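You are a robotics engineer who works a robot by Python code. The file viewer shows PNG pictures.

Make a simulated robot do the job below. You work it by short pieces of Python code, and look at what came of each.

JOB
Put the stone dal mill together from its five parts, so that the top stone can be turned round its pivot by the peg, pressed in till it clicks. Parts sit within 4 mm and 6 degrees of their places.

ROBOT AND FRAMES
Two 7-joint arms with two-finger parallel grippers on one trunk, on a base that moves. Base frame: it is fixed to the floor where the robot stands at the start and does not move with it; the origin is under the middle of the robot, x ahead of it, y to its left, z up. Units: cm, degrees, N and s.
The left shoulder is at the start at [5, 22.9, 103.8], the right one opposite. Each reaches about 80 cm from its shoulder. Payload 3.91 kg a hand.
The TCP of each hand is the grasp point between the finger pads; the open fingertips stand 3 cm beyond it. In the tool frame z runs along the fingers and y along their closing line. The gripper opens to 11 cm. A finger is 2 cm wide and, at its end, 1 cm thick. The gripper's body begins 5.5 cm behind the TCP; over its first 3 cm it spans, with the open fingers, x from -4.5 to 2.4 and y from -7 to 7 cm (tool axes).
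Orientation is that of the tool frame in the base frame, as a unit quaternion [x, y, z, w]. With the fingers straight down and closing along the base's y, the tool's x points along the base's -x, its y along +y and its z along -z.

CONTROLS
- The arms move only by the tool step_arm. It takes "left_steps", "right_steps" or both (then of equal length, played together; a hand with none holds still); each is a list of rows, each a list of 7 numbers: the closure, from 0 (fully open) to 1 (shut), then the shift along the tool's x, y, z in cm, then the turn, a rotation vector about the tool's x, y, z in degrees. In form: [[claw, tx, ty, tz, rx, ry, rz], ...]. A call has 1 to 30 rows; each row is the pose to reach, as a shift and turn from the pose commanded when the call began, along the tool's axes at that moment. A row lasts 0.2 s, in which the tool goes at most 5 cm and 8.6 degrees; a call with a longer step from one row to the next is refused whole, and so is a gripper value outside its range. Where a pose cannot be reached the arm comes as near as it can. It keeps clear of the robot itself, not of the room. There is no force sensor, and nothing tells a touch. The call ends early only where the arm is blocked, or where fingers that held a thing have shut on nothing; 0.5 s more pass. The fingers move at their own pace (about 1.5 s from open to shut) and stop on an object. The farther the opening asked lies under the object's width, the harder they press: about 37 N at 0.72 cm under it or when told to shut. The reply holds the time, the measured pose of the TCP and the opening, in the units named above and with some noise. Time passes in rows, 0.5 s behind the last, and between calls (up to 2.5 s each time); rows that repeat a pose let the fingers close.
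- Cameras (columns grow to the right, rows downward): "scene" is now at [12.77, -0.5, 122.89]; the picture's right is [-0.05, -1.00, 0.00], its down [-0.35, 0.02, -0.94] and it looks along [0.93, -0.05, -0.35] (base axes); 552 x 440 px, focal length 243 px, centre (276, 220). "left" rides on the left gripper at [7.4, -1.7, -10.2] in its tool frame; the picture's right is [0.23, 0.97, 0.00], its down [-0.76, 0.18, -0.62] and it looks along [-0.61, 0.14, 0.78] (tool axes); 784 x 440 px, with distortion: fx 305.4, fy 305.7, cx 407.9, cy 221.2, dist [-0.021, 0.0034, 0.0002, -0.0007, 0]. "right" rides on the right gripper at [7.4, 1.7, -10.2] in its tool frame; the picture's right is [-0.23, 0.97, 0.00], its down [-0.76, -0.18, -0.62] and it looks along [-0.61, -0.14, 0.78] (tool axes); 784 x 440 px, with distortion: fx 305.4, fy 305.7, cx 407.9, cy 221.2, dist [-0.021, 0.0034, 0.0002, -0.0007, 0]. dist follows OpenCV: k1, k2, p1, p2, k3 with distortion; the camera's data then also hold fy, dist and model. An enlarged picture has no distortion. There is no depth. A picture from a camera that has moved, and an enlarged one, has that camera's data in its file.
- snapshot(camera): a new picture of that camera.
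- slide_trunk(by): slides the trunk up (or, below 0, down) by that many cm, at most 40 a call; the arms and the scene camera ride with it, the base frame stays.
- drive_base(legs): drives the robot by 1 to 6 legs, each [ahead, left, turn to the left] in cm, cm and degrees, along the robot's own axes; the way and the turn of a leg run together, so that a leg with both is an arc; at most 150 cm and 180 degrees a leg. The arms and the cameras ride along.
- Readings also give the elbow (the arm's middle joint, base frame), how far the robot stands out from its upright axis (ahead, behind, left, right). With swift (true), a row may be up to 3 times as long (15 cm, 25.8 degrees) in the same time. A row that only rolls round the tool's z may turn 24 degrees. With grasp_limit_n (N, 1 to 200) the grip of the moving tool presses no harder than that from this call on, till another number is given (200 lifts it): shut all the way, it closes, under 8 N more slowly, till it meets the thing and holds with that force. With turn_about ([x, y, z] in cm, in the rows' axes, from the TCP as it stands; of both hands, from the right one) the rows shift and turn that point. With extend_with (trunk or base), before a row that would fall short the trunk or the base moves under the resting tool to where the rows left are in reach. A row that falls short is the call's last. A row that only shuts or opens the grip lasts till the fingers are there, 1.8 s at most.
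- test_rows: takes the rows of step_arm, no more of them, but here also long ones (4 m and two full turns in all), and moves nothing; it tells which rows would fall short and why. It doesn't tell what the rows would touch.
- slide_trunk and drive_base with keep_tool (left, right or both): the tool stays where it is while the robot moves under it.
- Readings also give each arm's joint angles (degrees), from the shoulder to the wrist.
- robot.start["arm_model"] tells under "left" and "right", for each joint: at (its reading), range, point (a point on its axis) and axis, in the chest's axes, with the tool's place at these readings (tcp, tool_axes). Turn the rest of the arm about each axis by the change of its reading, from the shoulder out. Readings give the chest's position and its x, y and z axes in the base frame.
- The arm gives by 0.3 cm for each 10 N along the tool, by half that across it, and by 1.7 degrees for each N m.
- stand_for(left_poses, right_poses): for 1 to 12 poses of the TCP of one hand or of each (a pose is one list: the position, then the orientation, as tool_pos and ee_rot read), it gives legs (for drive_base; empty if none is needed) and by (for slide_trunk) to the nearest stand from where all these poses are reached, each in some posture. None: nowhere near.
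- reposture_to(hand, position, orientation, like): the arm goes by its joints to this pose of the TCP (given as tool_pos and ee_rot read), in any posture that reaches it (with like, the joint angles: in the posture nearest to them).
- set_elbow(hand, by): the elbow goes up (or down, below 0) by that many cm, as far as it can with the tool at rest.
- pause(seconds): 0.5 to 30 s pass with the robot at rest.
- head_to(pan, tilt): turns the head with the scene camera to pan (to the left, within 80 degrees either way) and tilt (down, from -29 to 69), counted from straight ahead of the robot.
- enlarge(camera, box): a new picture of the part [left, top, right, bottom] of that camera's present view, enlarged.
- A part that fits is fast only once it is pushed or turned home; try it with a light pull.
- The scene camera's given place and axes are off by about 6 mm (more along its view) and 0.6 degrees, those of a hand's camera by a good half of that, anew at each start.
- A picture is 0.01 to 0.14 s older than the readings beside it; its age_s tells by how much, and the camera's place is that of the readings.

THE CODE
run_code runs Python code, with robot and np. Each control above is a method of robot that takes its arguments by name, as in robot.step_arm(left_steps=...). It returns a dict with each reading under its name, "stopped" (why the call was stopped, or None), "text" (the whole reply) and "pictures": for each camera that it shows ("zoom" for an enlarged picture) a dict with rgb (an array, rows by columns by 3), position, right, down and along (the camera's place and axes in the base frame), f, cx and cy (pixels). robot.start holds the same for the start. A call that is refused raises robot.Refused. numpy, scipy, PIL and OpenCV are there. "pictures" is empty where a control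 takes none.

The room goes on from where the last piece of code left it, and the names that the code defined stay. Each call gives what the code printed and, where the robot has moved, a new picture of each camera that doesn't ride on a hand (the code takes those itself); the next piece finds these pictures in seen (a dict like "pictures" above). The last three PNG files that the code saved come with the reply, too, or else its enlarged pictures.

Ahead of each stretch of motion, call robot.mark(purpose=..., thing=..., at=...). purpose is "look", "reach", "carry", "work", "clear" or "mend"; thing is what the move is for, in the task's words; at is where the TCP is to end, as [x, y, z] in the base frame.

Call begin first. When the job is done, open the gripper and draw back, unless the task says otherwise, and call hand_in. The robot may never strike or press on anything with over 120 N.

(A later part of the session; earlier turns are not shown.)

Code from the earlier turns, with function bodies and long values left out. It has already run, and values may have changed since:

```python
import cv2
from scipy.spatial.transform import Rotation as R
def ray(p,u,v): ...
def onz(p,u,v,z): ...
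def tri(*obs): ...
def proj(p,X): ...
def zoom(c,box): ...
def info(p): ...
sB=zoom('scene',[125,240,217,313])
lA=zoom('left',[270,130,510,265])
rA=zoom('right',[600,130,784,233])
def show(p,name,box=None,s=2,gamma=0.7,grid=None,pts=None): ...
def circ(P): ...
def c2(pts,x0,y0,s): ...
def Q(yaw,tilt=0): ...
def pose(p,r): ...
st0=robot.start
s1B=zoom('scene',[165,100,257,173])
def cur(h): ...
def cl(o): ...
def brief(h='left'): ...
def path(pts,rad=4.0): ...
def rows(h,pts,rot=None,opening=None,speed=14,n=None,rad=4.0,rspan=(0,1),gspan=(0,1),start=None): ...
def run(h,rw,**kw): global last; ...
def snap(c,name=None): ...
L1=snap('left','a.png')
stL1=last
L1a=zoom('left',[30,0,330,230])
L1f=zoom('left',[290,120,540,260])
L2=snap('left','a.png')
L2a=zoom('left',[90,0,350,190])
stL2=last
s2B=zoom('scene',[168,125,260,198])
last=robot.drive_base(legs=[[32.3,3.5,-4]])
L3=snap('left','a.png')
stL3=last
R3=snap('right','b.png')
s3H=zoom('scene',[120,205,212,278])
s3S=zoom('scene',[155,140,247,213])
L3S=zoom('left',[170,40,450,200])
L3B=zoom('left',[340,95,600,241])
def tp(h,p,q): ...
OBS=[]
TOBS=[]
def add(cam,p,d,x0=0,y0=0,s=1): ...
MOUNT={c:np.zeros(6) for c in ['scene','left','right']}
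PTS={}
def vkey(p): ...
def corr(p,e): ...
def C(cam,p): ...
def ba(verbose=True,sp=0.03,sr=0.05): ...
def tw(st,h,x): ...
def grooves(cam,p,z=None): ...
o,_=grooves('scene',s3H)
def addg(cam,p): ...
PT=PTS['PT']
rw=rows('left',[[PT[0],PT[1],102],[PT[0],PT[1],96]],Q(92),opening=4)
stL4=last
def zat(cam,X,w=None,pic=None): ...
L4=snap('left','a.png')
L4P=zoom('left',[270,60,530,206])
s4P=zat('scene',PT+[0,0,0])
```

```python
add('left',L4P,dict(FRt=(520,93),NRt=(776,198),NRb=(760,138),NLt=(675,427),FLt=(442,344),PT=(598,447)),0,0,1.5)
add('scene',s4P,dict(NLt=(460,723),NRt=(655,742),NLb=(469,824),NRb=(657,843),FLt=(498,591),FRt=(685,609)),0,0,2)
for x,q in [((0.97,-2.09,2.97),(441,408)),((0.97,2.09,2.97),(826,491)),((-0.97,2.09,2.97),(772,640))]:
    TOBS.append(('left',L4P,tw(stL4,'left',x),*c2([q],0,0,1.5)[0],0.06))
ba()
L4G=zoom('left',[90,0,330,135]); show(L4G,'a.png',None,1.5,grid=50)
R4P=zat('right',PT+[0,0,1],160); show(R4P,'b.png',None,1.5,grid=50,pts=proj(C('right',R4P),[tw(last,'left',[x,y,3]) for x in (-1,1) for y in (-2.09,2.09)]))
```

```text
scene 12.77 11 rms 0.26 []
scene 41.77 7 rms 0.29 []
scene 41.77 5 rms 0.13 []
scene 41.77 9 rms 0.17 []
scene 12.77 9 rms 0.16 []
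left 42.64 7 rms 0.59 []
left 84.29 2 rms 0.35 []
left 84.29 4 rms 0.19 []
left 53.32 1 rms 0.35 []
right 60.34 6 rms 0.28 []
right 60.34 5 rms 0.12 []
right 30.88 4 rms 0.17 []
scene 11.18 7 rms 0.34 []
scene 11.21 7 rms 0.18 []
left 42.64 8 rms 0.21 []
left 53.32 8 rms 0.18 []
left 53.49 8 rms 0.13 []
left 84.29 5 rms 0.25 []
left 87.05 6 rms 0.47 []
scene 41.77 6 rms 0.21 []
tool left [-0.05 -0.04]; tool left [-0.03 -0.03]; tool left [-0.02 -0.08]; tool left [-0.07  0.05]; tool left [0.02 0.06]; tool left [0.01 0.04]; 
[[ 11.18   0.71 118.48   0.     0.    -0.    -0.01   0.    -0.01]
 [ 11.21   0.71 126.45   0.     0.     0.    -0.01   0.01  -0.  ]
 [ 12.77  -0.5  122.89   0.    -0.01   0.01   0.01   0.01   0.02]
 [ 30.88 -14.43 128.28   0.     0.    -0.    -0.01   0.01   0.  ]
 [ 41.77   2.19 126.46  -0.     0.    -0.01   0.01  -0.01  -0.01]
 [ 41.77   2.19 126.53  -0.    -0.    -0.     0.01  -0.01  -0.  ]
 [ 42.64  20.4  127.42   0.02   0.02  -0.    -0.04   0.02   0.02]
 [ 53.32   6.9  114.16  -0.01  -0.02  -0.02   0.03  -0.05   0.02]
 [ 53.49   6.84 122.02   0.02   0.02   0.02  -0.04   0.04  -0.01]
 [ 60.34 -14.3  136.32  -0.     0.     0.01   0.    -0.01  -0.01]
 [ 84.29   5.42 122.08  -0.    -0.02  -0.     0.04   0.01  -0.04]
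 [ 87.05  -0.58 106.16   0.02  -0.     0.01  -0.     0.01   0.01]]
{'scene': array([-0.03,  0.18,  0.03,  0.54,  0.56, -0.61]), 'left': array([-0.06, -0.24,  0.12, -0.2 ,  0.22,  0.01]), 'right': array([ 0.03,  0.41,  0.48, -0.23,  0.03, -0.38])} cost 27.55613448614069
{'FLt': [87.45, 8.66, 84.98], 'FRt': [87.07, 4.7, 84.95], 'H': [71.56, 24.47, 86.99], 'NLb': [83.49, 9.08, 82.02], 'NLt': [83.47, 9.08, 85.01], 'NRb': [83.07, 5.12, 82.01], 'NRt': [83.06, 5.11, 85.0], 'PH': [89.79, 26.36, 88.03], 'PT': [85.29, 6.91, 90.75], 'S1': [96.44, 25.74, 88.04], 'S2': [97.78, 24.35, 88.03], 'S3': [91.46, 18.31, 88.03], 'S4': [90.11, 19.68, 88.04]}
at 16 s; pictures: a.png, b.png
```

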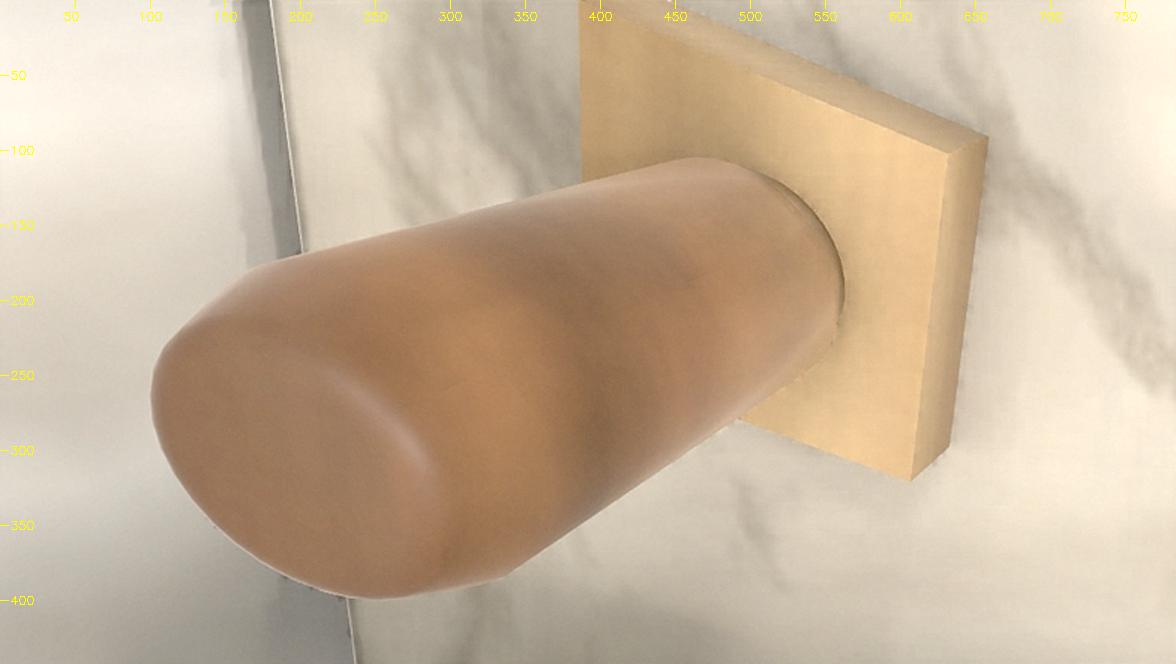

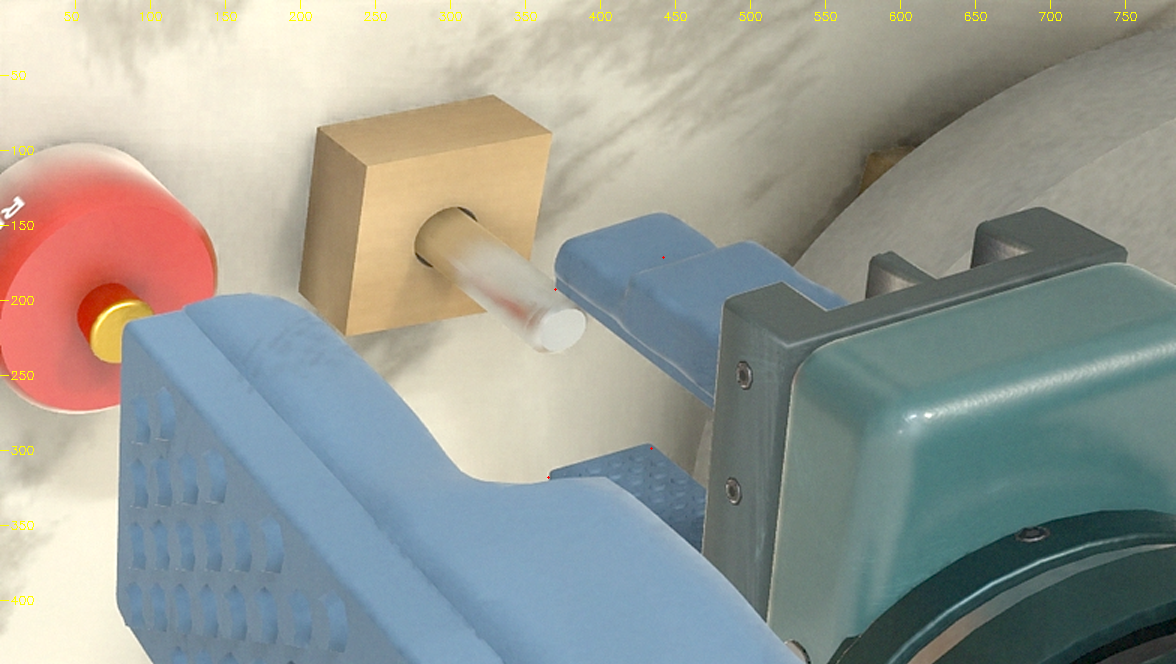

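```python
run('left',rows('left',[[85.28,6.9,90.8]],Q(92),opening=2.6,n=5))
L5P=zoom('left',[270,90,530,236]); stL5=last
show(L5P,'a.png',None,1.5,grid=50,pts=proj(C('left',L5P),[PTS[k] for k in ['PT','NLt','NRt','FLt','FRt']]))
def intool(h,X,st=None):
    st=st or last
    return R.from_quat(st[h+'_ee_rot']).inv().apply(np.array(X)-np.array(st[h+'_tool_pos']))
print(intool('left',PTS['PT']))
```

```text
t 17.7 left [85.17  7.06 90.64] yaw 91.9 z-lean deg [-0.16 -0.  ] open 2.52 J [108.3, 13.4, -125.2, 73.4, -62.0, 67.9, -35.3] chest [30.4, 2.12, 111.81] stop None
[ 0.16 -0.11 -0.11]
at 18 s; pictures: scene, a.png
```

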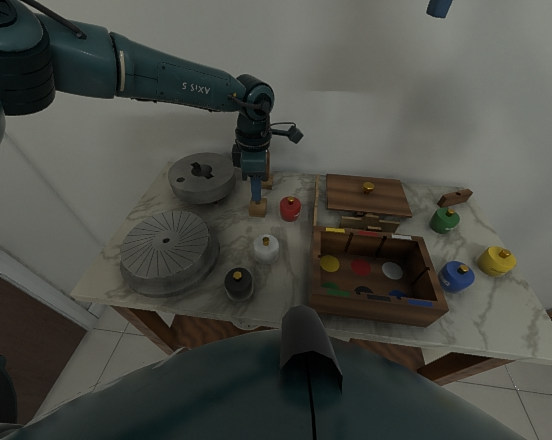

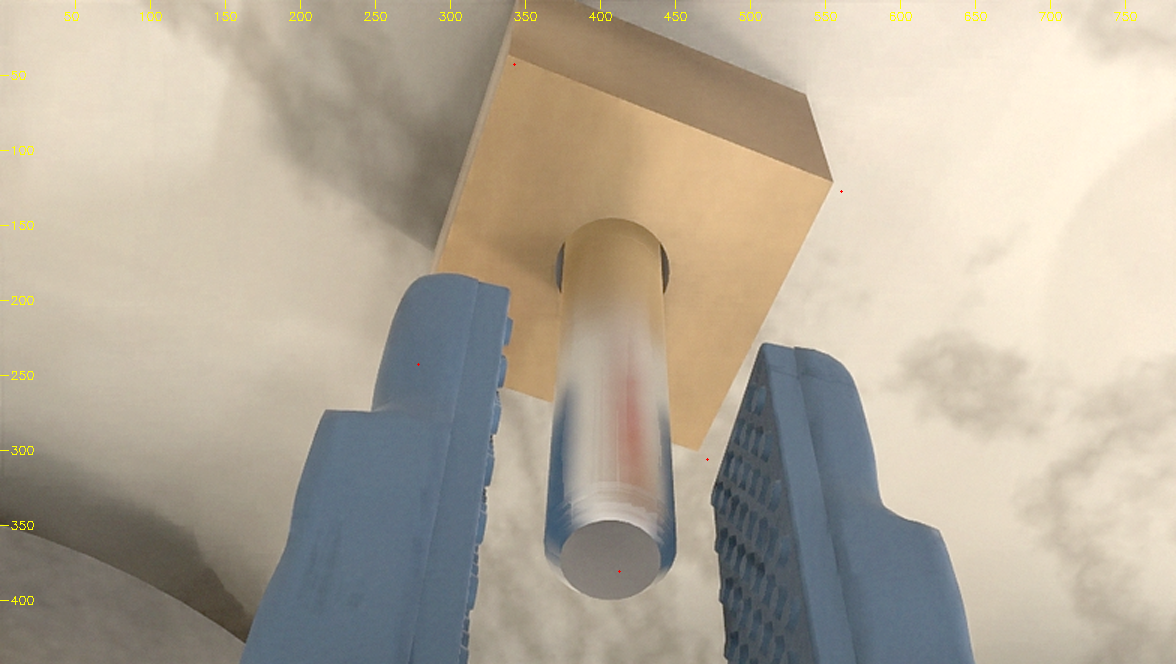

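```python
def camtool(h,p,st):
    q=R.from_quat(st[h+'_ee_rot']).inv()
    return np.r_[q.apply(np.array(p['position'])-np.array(st[h+'_tool_pos'])),q.apply(p['right']),q.apply(p['down']),q.apply(p['along'])]
A=np.array([camtool('left',*a) for a in [(left0,st0),(L1,stL1),(L2,stL2),(L3,stL3),(L4,stL4),(L5P,stL5)]])
with np.printoptions(precision=4): print(A)
CT={'left':A.mean(0),'right':np.mean([camtool('right',right0,st0),camtool('right',R3,stL3)],0)}
def T(h,p):
    q=dict(p);a=CT[h];q['position'],q['right'],q['down'],q['along']=a[:3],a[3:6],a[6:9],a[9:];return corr(q,MOUNT[h])
print(onz(T('left',L5P),*c2([(610,560)],0,0,1.5)[0],-0.11),onz(T('left',L5P),*c2([(612,266)],0,0,1.5)[0],5.64))
run('left',[[cl(2.2),0.22,-0.18,0,0,0,0],[1,0.22,-0.18,0,0,0,0]])
L6P=zoom('left',[270,90,530,236]); stL6=last
show(L6P,'a.png',None,1.5,grid=50,pts=proj(C('left',L6P),[PTS[k] for k in ['PT','NLt','NRt','FLt','FRt']]))
```

```text
[[  7.3297  -1.83   -10.1547   0.2268   0.974   -0.0004  -0.7624   0.1773  -0.6223  -0.606    0.1413   0.7827]
 [  7.3016  -1.6314 -10.2211   0.2295   0.9733  -0.0012  -0.7601   0.1784  -0.6248  -0.6079   0.1443   0.7808]
 [  7.4429  -1.5971 -10.2124   0.227    0.9739   0.0019  -0.7613   0.1786  -0.6233  -0.6073   0.1401   0.782 ]
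 [  7.3171  -1.5712 -10.1152   0.2265   0.974    0.0001  -0.7618   0.1772  -0.6231  -0.6069   0.1412   0.7821]
 [  7.3196  -1.6325 -10.05     0.2277   0.9737  -0.0019  -0.76     0.1764  -0.6255  -0.6087   0.1439   0.7803]
 [  7.4142  -1.7509 -10.0653   0.2265   0.9741   0.0001  -0.7601   0.1769  -0.6253  -0.6091   0.1414   0.7804]]
[ 0.17 -0.12 -0.11] [ 0.29 -0.15  5.64]
t 18.4 left [85.4   6.93 90.56] yaw 91.9 z-lean deg [-0.16 -0.  ] open 1.1 J [107.9, 12.9, -125.1, 72.4, -61.9, 68.1, -35.6] chest [30.4, 2.12, 111.81] stop None
at 18 s; pictures: scene, a.png
```

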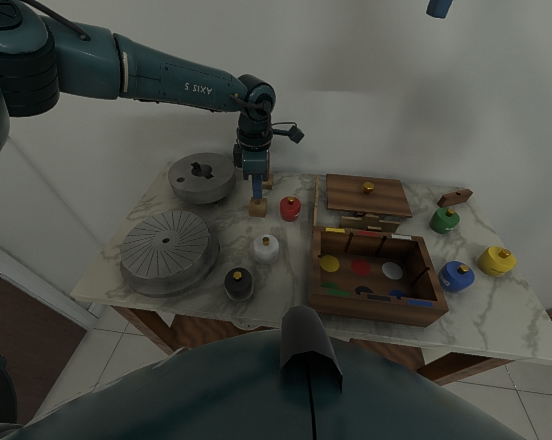

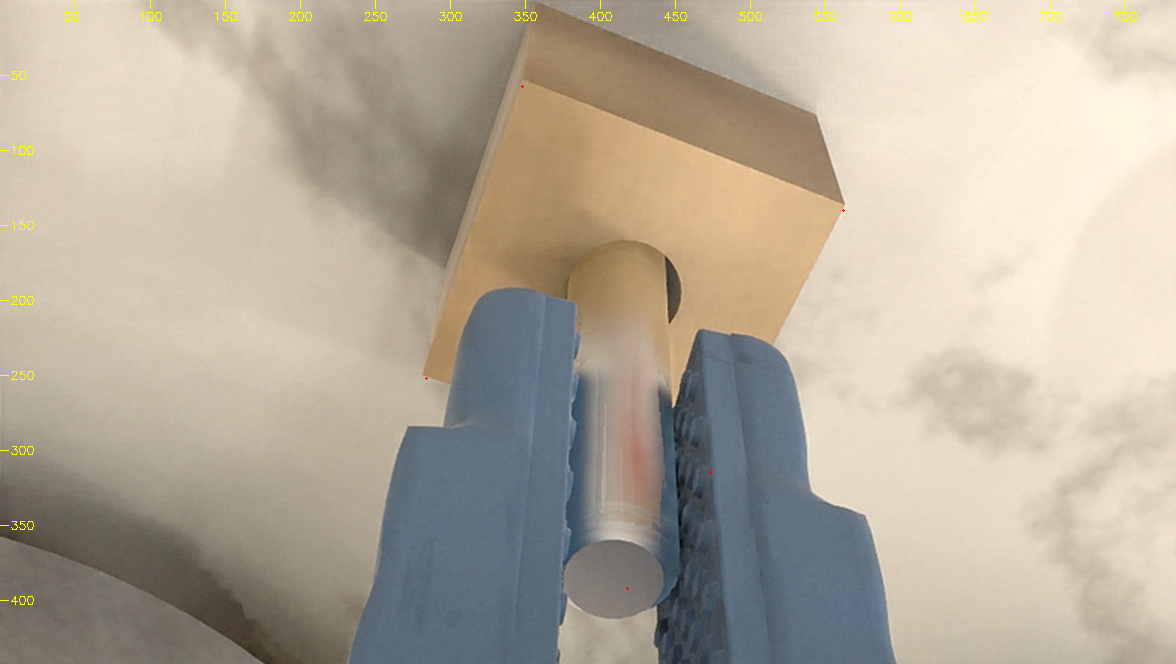

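```python
H=PTS['H'].copy()
robot.mark(purpose='carry',thing='pivot pin',at=[float(H[0]),float(H[1]),92.5])
p0,q0=cur('left')
run('left',rows('left',[p0+[0,0,8.5],[H[0],H[1],99.2],[H[0],H[1],96.5]],Q(92),rad=4,n=16))
stL7=last
L7=snap('left'); L7P=zoom('left',[270,20,530,166]); L7B=zoom('left',[190,0,620,242]); s7H=zat('scene',H+[0,0,1.5])
show(L7B,'a.png',None,1.5,grid=50,pts=proj(C('left',L7B),[H]))
show(L7P,'b.png',None,1.5,grid=50,pts=proj(C('left',L7P),[H]))
show(s7H,'c.png',None,2,grid=20,pts=proj(C('scene',s7H),[H+[0,0,k] for k in range(8)]))
```

```text
t 22.1 left [71.44 24.49 96.49] yaw 92.1 z-lean deg [ 0.   -0.16] open 1.1 J [124.9, 56.7, -124.4, 118.7, -75.6, 77.8, -29.2] chest [30.41, 2.12, 111.78] stop None
at 22 s; pictures: scene, a.png, b.png, c.png
```

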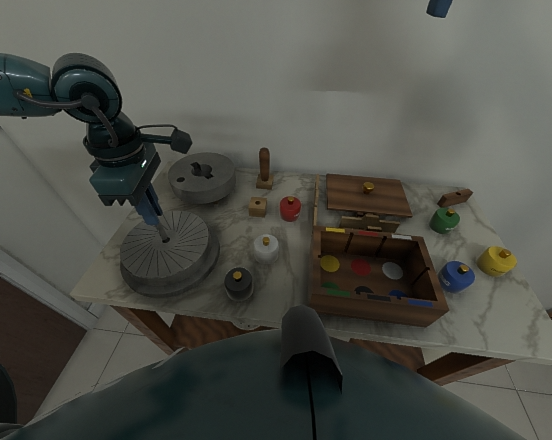

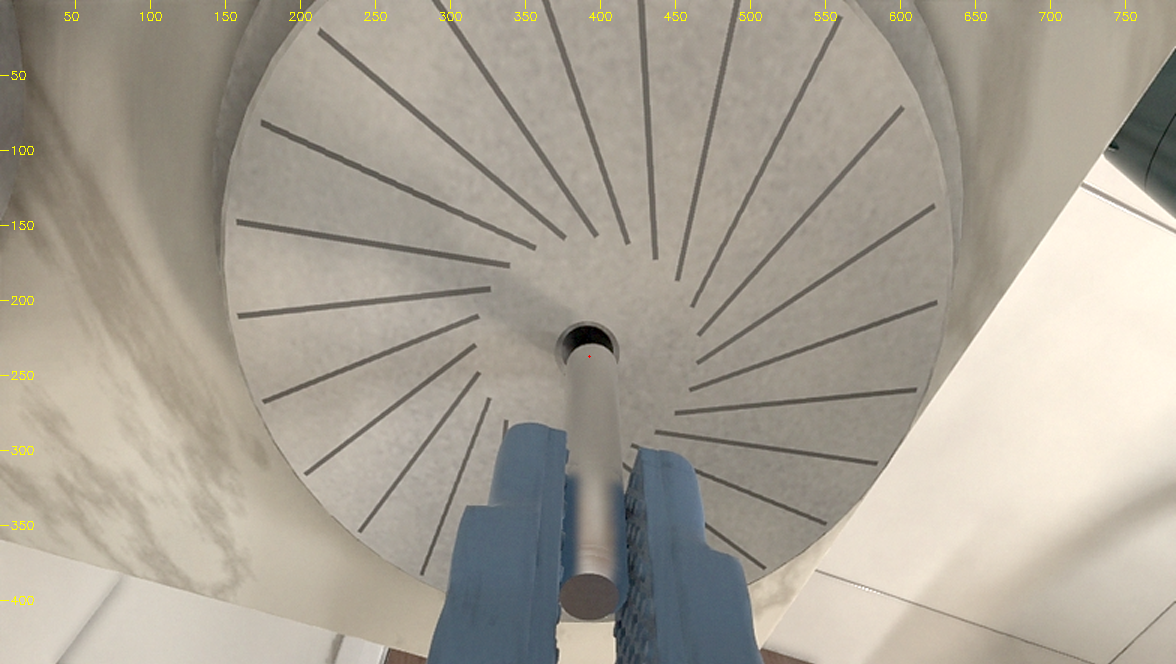

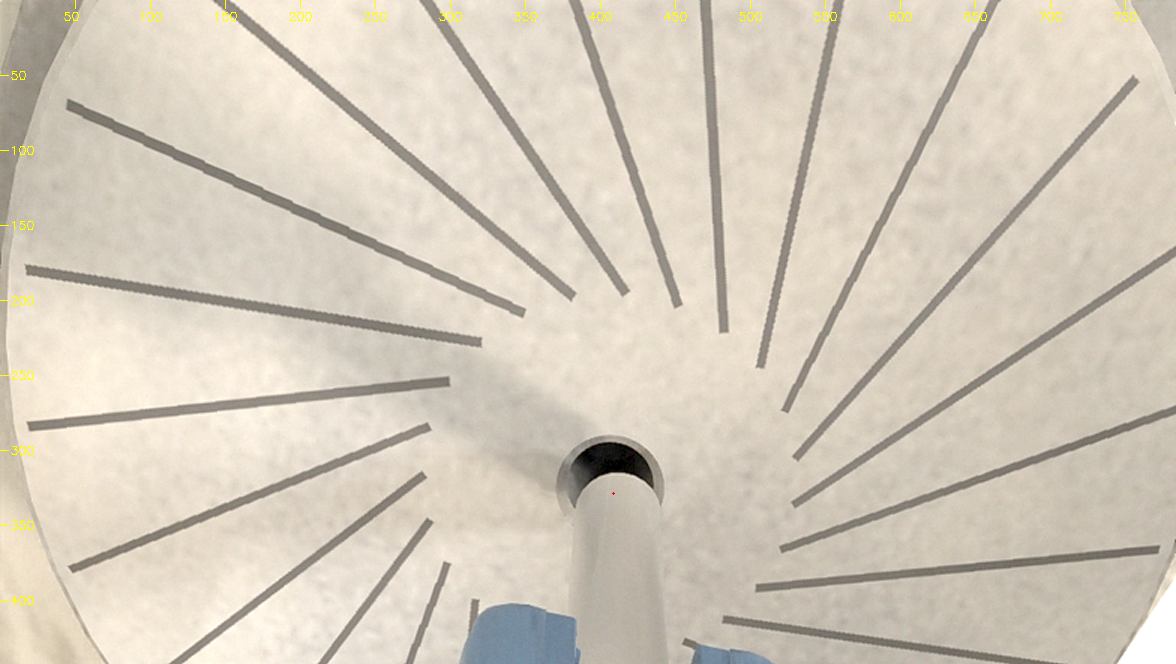

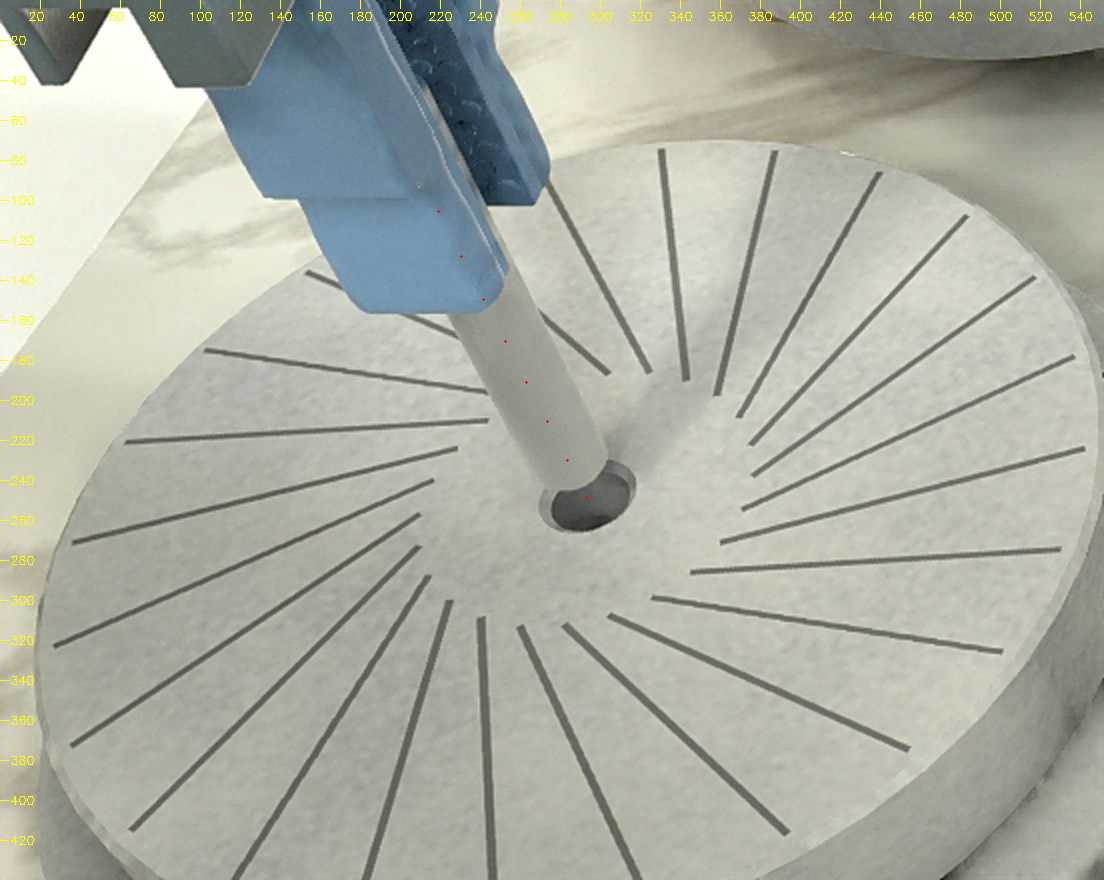

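```python
def rel(h,d,n=5,opening=None,rv=(0,0,0),c=None):
    p0,q0=cur(h)
    rot=R.from_rotvec(rv,degrees=True)*q0
    return rows(h,[p0+np.array(d)],rot,opening=opening,n=n)
run('left',rel('left',[0.09,0.0,-4.25],n=9))
L8P=zoom('left',[270,90,530,236]); s8H=zat('scene',H+[0,0,1.5]); stL8=last
show(L8P,'a.png',None,1.5,grid=50,pts=proj(C('left',L8P),[H]))
show(s8H,'b.png',None,2,grid=20,pts=proj(C('scene',s8H),[H+[0,0,k] for k in range(8)]))
print(L7P['position'],L8P['position'])
```

```text
t 24.0 left [71.57 24.37 92.71] yaw 91.9 z-lean deg [0.08 0.24] open 1.1 J [116.7, 57.2, -122.4, 118.9, -82.0, 75.3, -27.3] chest [30.35, 2.12, 111.86] stop None
[ 73.43  17.11 106.65] [ 73.53  17.02 102.72]
at 24 s; pictures: scene, a.png, b.png
```

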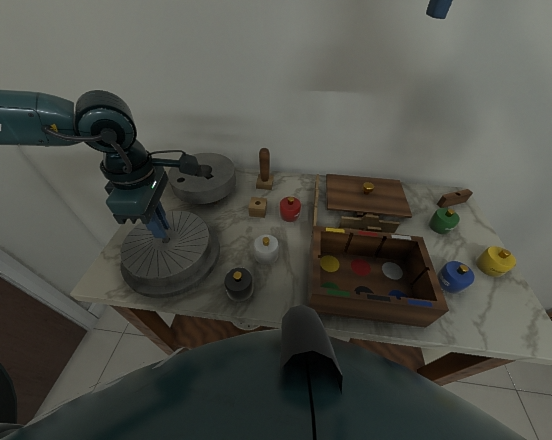

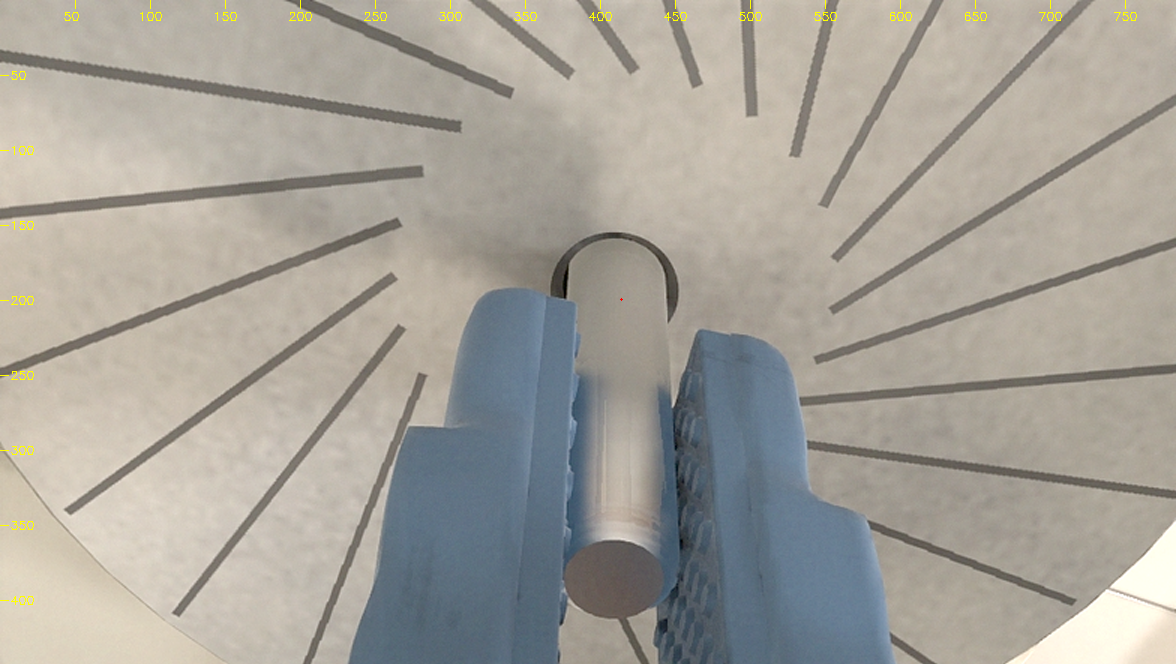

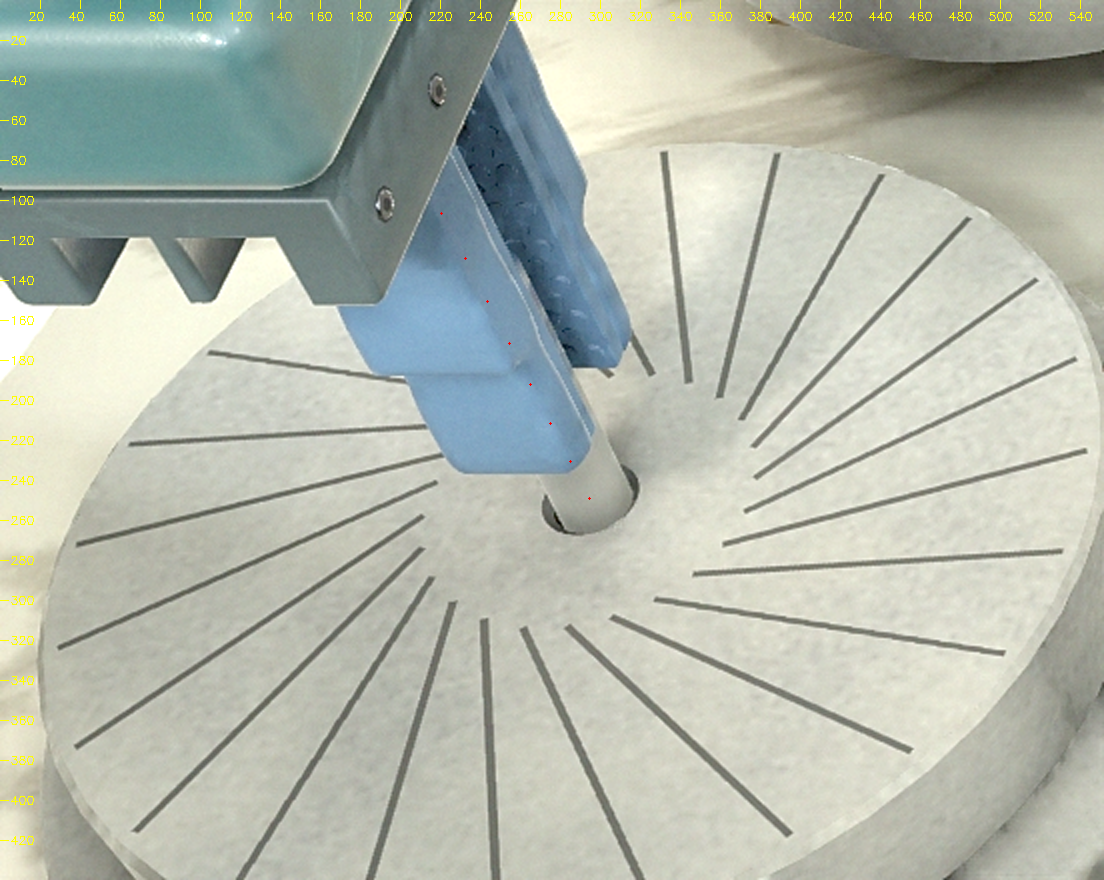

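```python
robot.mark(purpose='work',thing='pivot pin',at=[71.57,24.45,92.6])
run('left',[[1,0,0,0.25,0,0,0],[1,0,0,0.5,0,0,0]])
L9P=zoom('left',[270,90,530,236]); stL9=last
show(L9P,'a.png',None,1.5,grid=50,pts=proj(C('left',L9P),[H]))
print(L9P['position'])
```

```text
t 24.6 left [71.57 24.36 92.7 ] yaw 91.9 z-lean deg [0.07 0.41] open 1.1 J [116.6, 57.0, -122.3, 118.8, -82.1, 75.3, -27.3] chest [30.54, 2.31, 111.82] stop None
[ 73.54  16.98 102.7 ]
at 25 s; pictures: scene, a.png
```

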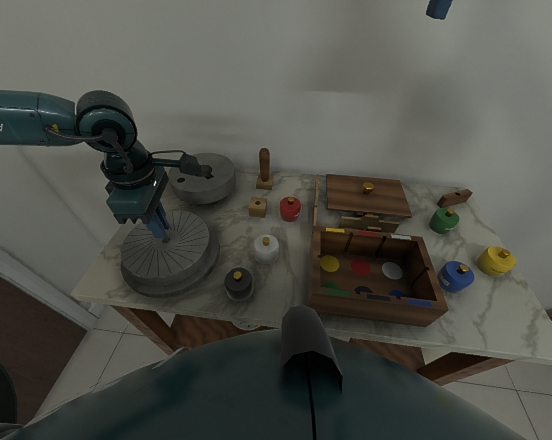

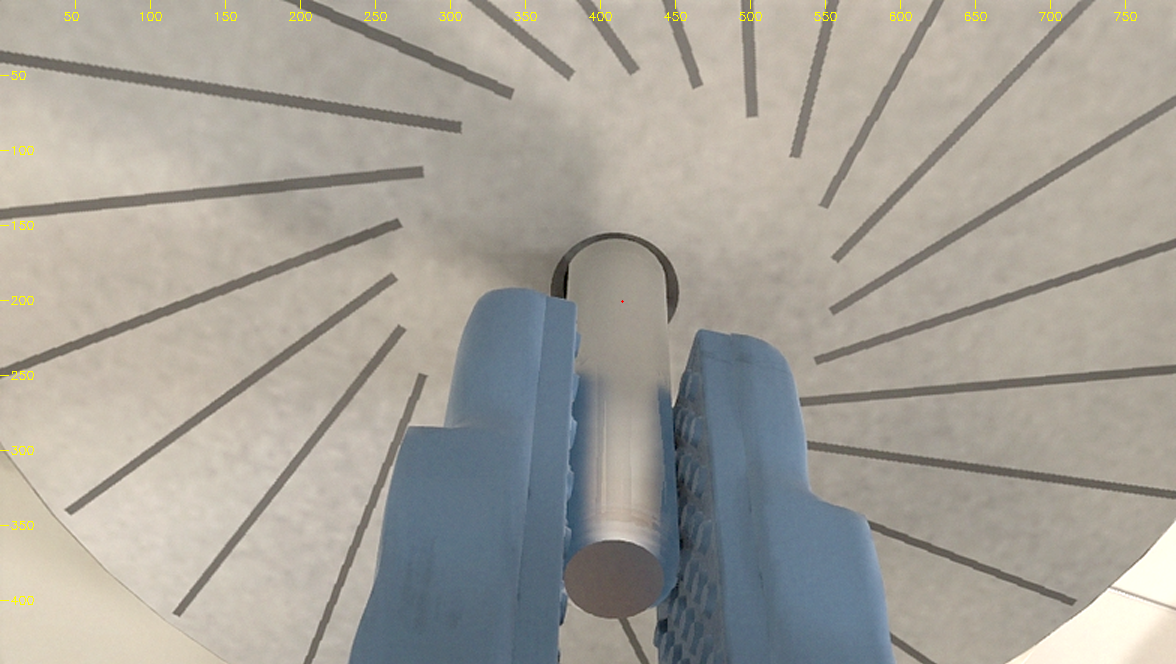

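```python
SC=np.mean([PTS[k] for k in ['S1','S2','S3','S4']],0)
q=C('scene',s3S)
top=c2([(153,425),(245,265),(430,178),(620,152),(800,180),(955,345),(860,505),(700,590),(480,624),(260,585)],0,0,2)
eye=c2([(434,382),(462,333),(590,295),(660,313),(687,355),(662,402),(530,441),(460,424)],0,0,2)
bot=c2([(230,650),(330,732),(530,770),(700,748),(850,680),(950,580)],0,0,2)
print(SC,circ([onz(q,*a,88.03) for a in top]),circ([onz(q,*a,88.03) for a in eye]),[circ([onz(q,*a,z) for a in bot]) for z in (83.2,83.5,83.8)])
print('back edge',onz(C('left',L3S),133,50,82),onz(C('left',L3S),135,395,82))
phi=133.8;u=np.array([np.cos(np.radians(phi)),np.sin(np.radians(phi)),0]);G=SC+5.5*u
robot.mark(purpose='clear',thing='pivot pin',at=[71.57,24.4,99])
run('left',[[1,0,0,-0.8,0,0,0],[cl(2.6),0,0,-0.8,0,0,0]])
robot.mark(purpose='reach',thing='top stone',at=[float(G[0]),float(G[1]),87.3])
p0,q0=cur('left')
run('left',rows('left',[[p0[0],p0[1],100],[G[0],G[1],99],[G[0],G[1],93.3]],Q(phi-90),opening=8,n=16,rspan=(0.15,0.9),gspan=(0.05,0.6),rad=3.5))
stL10=last
L10=zoom('left',[130,30,570,277]); s10=zat('scene',G)
show(L10,'a.png',None,1.5,grid=50,pts=proj(C('left',L10),[PTS[k] for k in ['S1','S2','S3','S4','PH']]))
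show(s10,'b.png',None,2,grid=20)
s10H=zat('scene',H+[0,0,1.5]);show(s10H,'c.png',None,2,grid=20,pts=proj(C('scene',s10H),[H+[0,0,k] for k in range(8)]))
```

```text
[93.94 22.02 88.03] (array([93.91, 22.1 ]), np.float64(8.57), np.float64(0.065)) (array([93.94, 22.04]), np.float64(2.69), np.float64(0.018)) [(array([94.93, 22.36]), np.float64(8.7), np.float64(0.026)), (array([94.56, 22.22]), np.float64(8.64), np.float64(0.025)), (array([94.19, 22.08]), np.float64(8.58), np.float64(0.025))]
back edge [104.39  18.15  82.  ] [106.38  36.47  82.  ]
t 25.3 left [71.6  24.33 92.63] yaw 92.1 z-lean deg [-0.08 -0.08] open 2.63 J [116.6, 57.3, -122.1, 119.0, -81.9, 75.2, -27.3] chest [30.48, 2.27, 111.63] stop None
t 28.9 left [90.23 26.12 93.25] yaw 43.8 z-lean deg [ 0.15 -0.06] open 7.97 J [103.0, 36.4, -113.2, 67.1, -74.2, 80.2, -104.9] chest [30.49, 2.28, 111.58] stop None
at 29 s; pictures: scene, a.png, b.png, c.png
```

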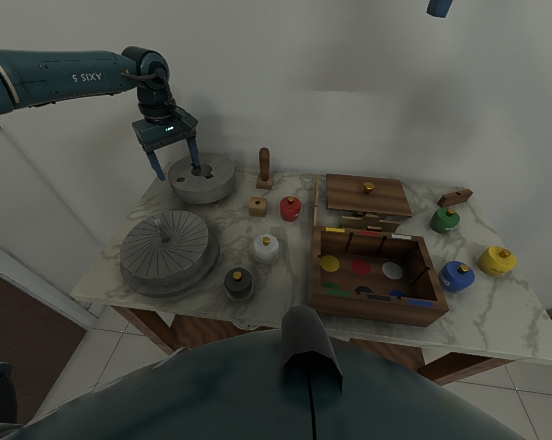

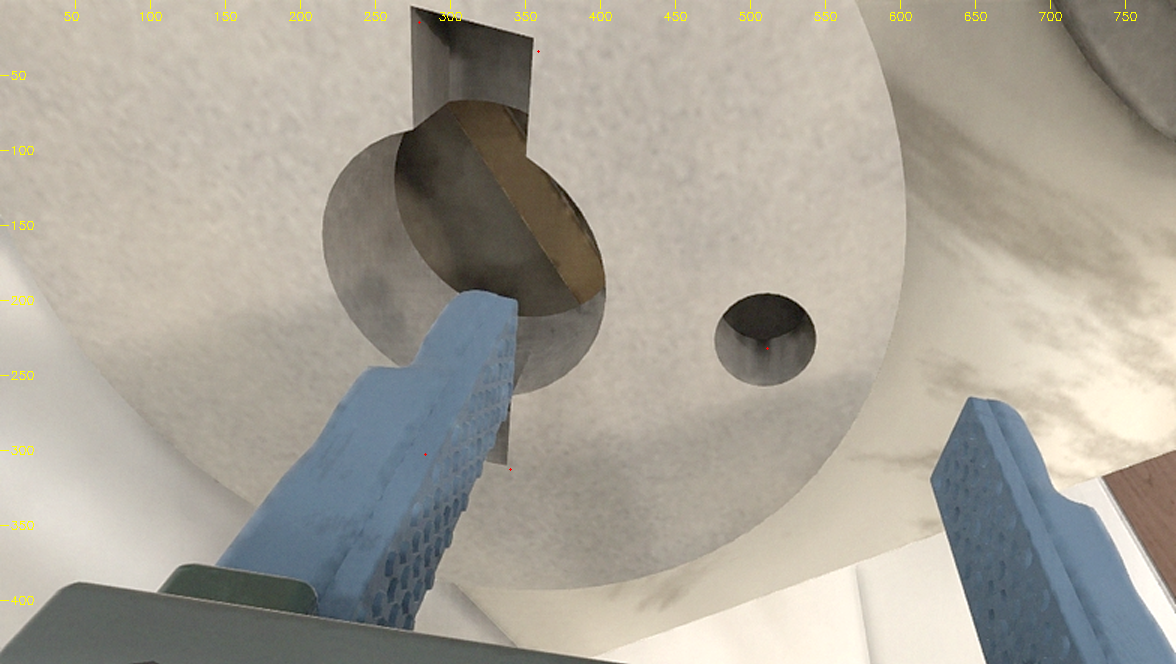

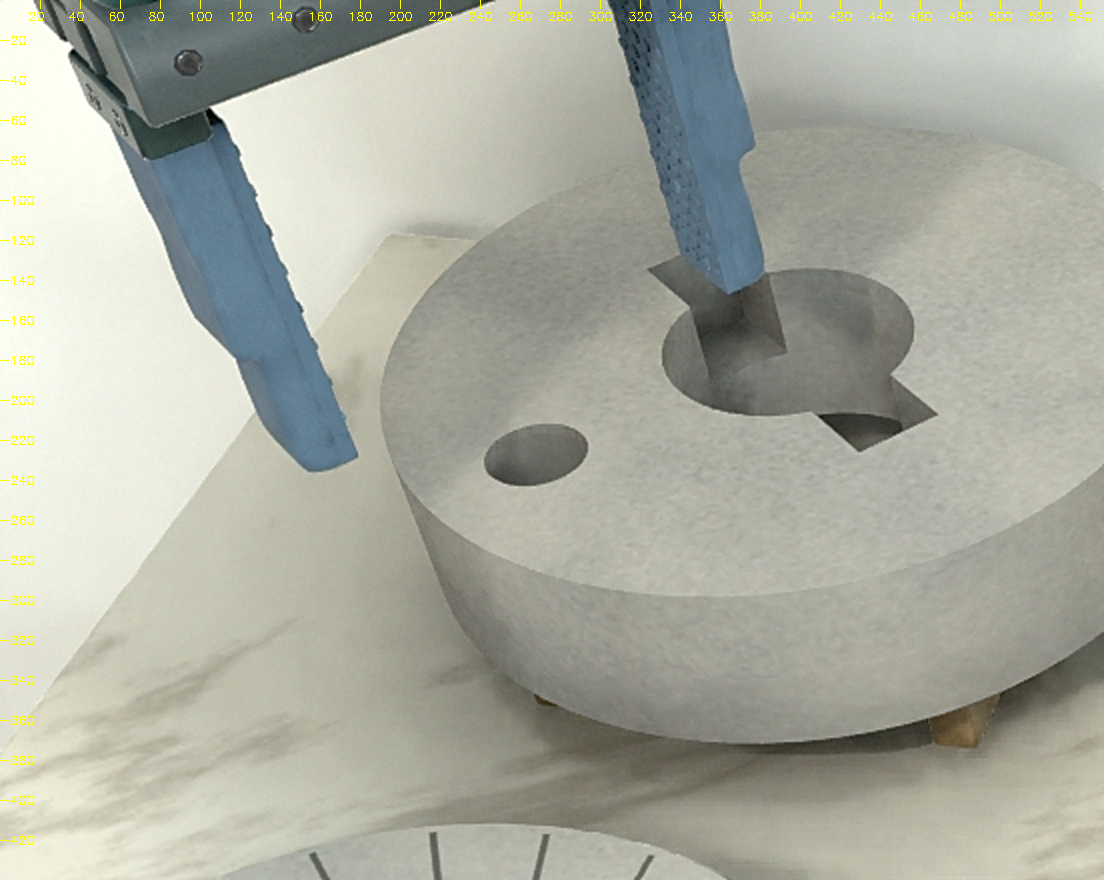

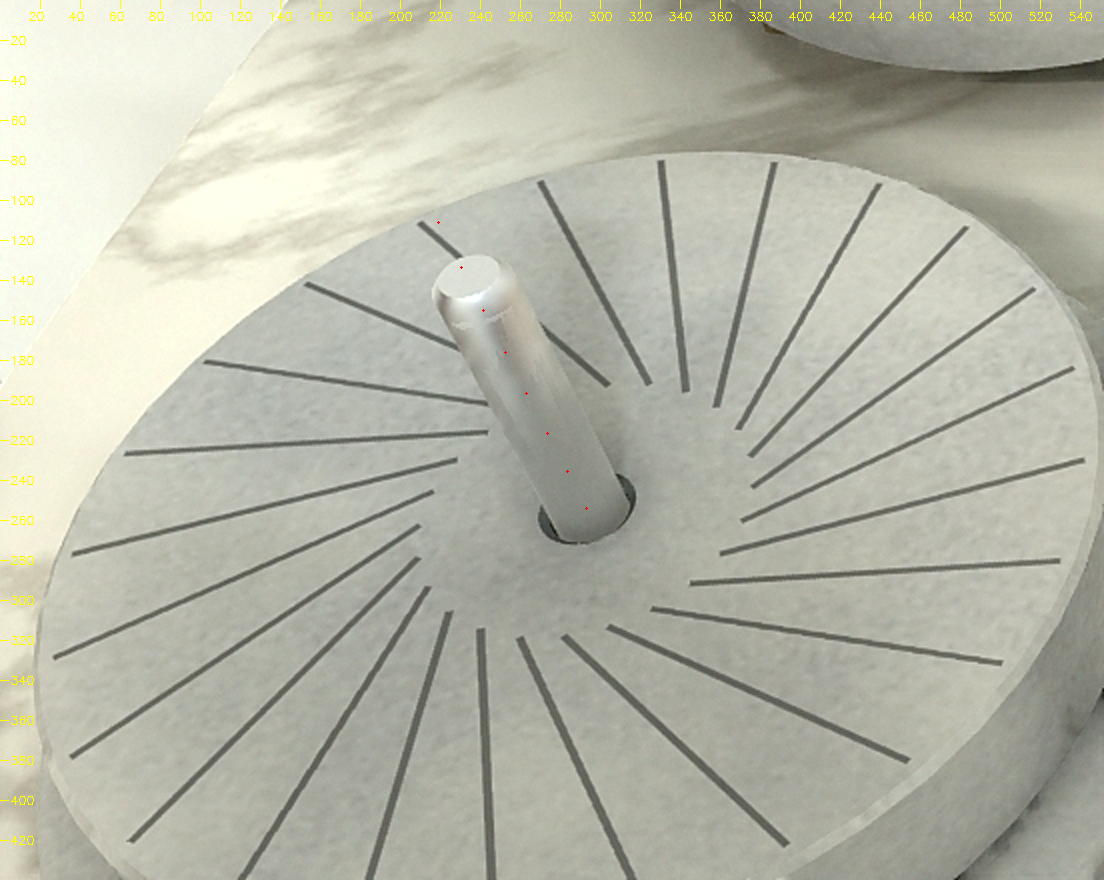

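```python
add('left',L10,dict(S3=(411,6),S4=(533,38),S1=(508,465),PH=(765.5,339.5)),0,0,1.5)
add('scene',s10,dict(S1=(648,269),S3=(939,414),S4=(860,452),PH=(536,455)),0,0,2)
add('left',L5P,dict(FRt=(508,54),NRt=(833,181),NRb=(806,94),NLt=(698,451),PT=(610,560)),0,0,1.5)
add('left',L7P,dict(H=(610,484)),0,0,1.5)
print(addg('left',L7B),addg('scene',s7H),addg('scene',s10H))
A=np.array([camtool('left',*a) for a in [(left0,st0),(L1,stL1),(L2,stL2),(L3,stL3),(L4,stL4),(L5P,stL5),(L6P,stL6),(L7P,stL7),(L8P,stL8),(L9P,stL9),(L10,stL10)]])
with np.printoptions(precision=4): print(A.mean(0),A.std(0),CT['right'])
CT['left']=np.r_[7.38,-1.69,-10.16,A.mean(0)[3:]]
CT['right']=CT['left']*np.array([1,-1,1,-1,1,-1,1,-1,1,1,-1,1])
def T0(h,p):
    q=dict(p);a=CT[h];q['position'],q['right'],q['down'],q['along']=a[:3],a[3:6],a[6:9],a[9:];return q
TOBS.clear()
def addt(h,p,op,qs,s=1.5,sg=0.05):
    w=op/2+0.12
    for (sx,sy),q in qs.items(): TOBS.append((h,T0(h,p),np.array([sx*1.0,sy*w,3.0]),*c2([q],0,0,s)[0],sg))
addt('left',L1f,5.19,{(1,-1):(297,129),(1,1):(828,243),(-1,1):(766,398)})
addt('left',L5P,2.52,{(1,-1):(510,288),(1,1):(762,343),(-1,1):(711,496)})
addt('left',L10,7.97,{(1,-1):(517,299),(1,1):(970,397),(-1,1):(931,481)})
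ba(sp=0.05,sr=0.08)
```

```text
5 6 6
[  7.3977  -1.6911 -10.1368   0.2276   0.9737  -0.0004  -0.761    0.1776  -0.624   -0.6076   0.1424   0.7814] [0.0766 0.0742 0.0743 0.0015 0.0003 0.0009 0.0008 0.0012 0.0011 0.0011 0.0014 0.0009] [  7.5835   1.7695 -10.225   -0.2286   0.9735  -0.0003  -0.7612  -0.179   -0.6233  -0.6069  -0.1422   0.782 ]
scene 12.77 11 rms 0.30 []
scene 41.77 7 rms 0.26 []
scene 41.77 5 rms 0.21 []
scene 41.77 9 rms 0.17 []
scene 12.77 9 rms 0.13 []
left 42.64 7 rms 0.59 []
left 84.29 2 rms 0.33 []
left 84.29 4 rms 0.19 []
left 53.32 1 rms 0.60 []
right 60.34 6 rms 0.25 []
right 60.34 5 rms 0.12 []
right 30.88 4 rms 0.12 []
scene 11.18 7 rms 0.32 []
scene 11.21 7 rms 0.17 []
left 42.64 8 rms 0.16 []
left 53.32 8 rms 0.21 []
left 53.49 8 rms 0.11 []
left 84.29 5 rms 0.17 []
left 87.05 6 rms 0.47 []
scene 41.77 6 rms 0.21 []
left 86.0 4 rms 0.38 []
scene 41.77 4 rms 0.19 []
left 87.2 5 rms 0.37 []
left 73.43 1 rms 1.04 []
left 73.43 5 rms 0.30 []
scene 41.78 6 rms 0.05 []
scene 41.77 6 rms 0.08 []
tool left [-0.02  0.  ]; tool left [-0.01 -0.01]; tool left [-0.01  0.  ]; tool left [-0.05 -0.01]; tool left [ 0.03 -0.01]; tool left [ 0.03 -0.  ]; tool left [-0.01  0.02]; tool left [-0.02 -0.01]; tool left [-0.04  0.01]; 
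[[  7.38  -1.69 -10.16  -0.    -0.    -0.     0.     0.    -0.  ]
 [ 11.18   0.71 118.48   0.01   0.    -0.    -0.     0.    -0.01]
 [ 11.21   0.71 126.45   0.     0.     0.    -0.01   0.01  -0.01]
 [ 12.77  -0.5  122.89  -0.    -0.     0.02   0.     0.01   0.02]
 [ 30.88 -14.43 128.28   0.     0.01  -0.    -0.02   0.01   0.01]
 [ 41.77   2.19 126.39   0.     0.    -0.01   0.01  -0.    -0.  ]
 [ 41.77   2.19 126.46  -0.    -0.    -0.01   0.     0.    -0.  ]
 [ 41.77   2.19 126.53  -0.    -0.    -0.     0.    -0.    -0.01]
 [ 41.78   2.19 126.4   -0.    -0.    -0.    -0.    -0.01   0.  ]
 [ 42.64  20.4  127.42   0.03   0.02  -0.01  -0.06   0.03   0.01]
 [ 53.32   6.9  114.16  -0.03  -0.04  -0.02   0.05  -0.07   0.04]
 [ 53.49   6.84 122.02   0.01   0.02   0.01  -0.03   0.04  -0.01]
 [ 60.34 -14.3  136.32  -0.     0.     0.02   0.    -0.01  -0.03]
 [ 73.43  17.11 106.65   0.     0.     0.01  -0.01  -0.     0.  ]
 [ 84.29   5.42 122.08   0.    -0.03  -0.03   0.07   0.03  -0.06]
 [ 86.    19.68 103.47  -0.     0.04   0.05  -0.04  -0.01   0.02]
 [ 87.05  -0.58 106.16   0.02  -0.05   0.01   0.03  -0.01   0.03]
 [ 87.2   -0.29 100.7    0.07   0.04  -0.01  -0.03   0.06  -0.01]]
{'scene': array([-0.07,  0.23,  0.08,  0.55,  0.59, -0.59]), 'left': array([ 0.02, -0.18,  0.23, -0.08,  0.08,  0.04]), 'right': array([ 0.05,  0.34,  0.51, -0.23,  0.01, -0.33])} cost 31.364782383970407
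{'FLt': [87.42, 8.65, 84.96], 'FRt': [87.01, 4.69, 84.95], 'H': [71.56, 24.45, 86.95], 'NLb': [83.46, 9.07, 82.0], 'NLt': [83.45, 9.07, 84.97], 'NRb': [83.04, 5.11, 81.99], 'NRt': [83.03, 5.11, 84.97], 'PH': [89.75, 26.32, 88.01], 'PT': [85.24, 6.89, 90.73], 'S1': [96.42, 25.72, 88.0], 'S2': [97.75, 24.32, 88.0], 'S3': [91.41, 18.26, 88.03], 'S4': [90.08, 19.65, 88.01]}
at 29 s; pictures: none, as the robot has not moved
```

```python
def axes(q): return np.array([q['right'],q['down'],q['along']]).T
def toolpose(h,qw,p):
    qt=T(h,p);Rm=R.from_matrix(axes(qw)@np.linalg.inv(axes(qt)))
    return qw['position']-Rm.apply(qt['position']),Rm
SC=np.mean([PTS[k] for k in ['S1','S2','S3','S4']],0);H=PTS['H'].copy()
tp_,tq=toolpose('left',C('left',L10),L10);print(tp_,tq.inv().apply(SC-tp_))
G=SC+5.5*u;G[2]=87.5
run('left',rel('left',G-tp_,n=7))
L11=zoom('left',[60,0,560,281]);stL11=last
show(L11,'a.png',None,1.5,grid=50,pts=proj(C('left',L11),[PTS[k] for k in ['S1','S2','S3','S4','PH']]))
tp_,tq=toolpose('left',C('left',L11),L11);print(tp_,tq.inv().apply(SC-tp_))
```

```text
[90.21 26.05 93.3 ] [ 0.14 -5.49  5.3 ]
t 30.7 left [90.16 25.96 87.52] yaw 43.8 z-lean deg [ 0.15 -0.06] open 7.97 J [97.7, 35.7, -115.3, 67.0, -75.7, 73.6, -104.3] chest [30.56, 2.28, 111.87] stop None
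[89.95 25.94 87.51] [-0.12 -5.6  -0.49]
at 31 s; pictures: scene, a.png
```

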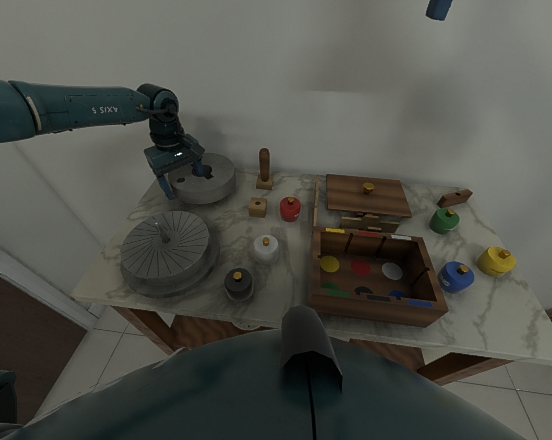

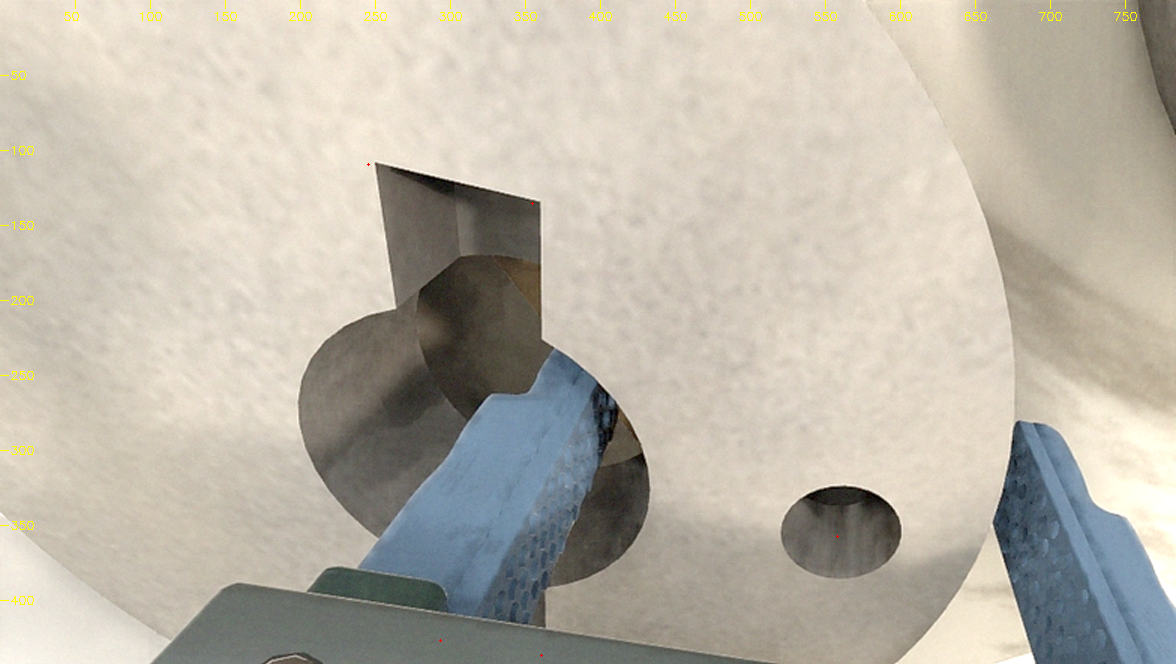

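```python
run('left',[[1,0,0,0,0,0,0]])
L12=zoom('left',[60,0,560,281]);stL12=last
robot.mark(purpose='carry',thing='top stone',at=[float(H[0]+5.5*u[0]),float(H[1]+5.5*u[1]),90.5])
run('left',rel('left',[0,0,3.0],n=7))
L13=zoom('left',[60,0,560,281]);stL13=last;s13=zat('scene',SC+[0,0,1])
show(L12,'a.png',None,1.5,grid=50);show(L13,'b.png',None,1.5,grid=50);show(s13,'c.png',None,2,grid=20)
```

```text
t 31.9 left [90.03 25.79 87.53] yaw 43.8 z-lean deg [ 0.15 -0.06] open 6.02 J [97.7, 35.6, -115.2, 66.8, -75.7, 73.5, -104.3] chest [30.59, 2.26, 111.87] stop None
t 33.8 left [90.04 26.11 90.27] yaw 43.8 z-lean deg [-0.36  0.6 ] open 6.02 J [100.5, 36.0, -114.4, 67.6, -75.3, 77.3, -104.1] chest [30.83, 2.23, 111.78] stop None
at 34 s; pictures: scene, a.png, b.png, c.png
```

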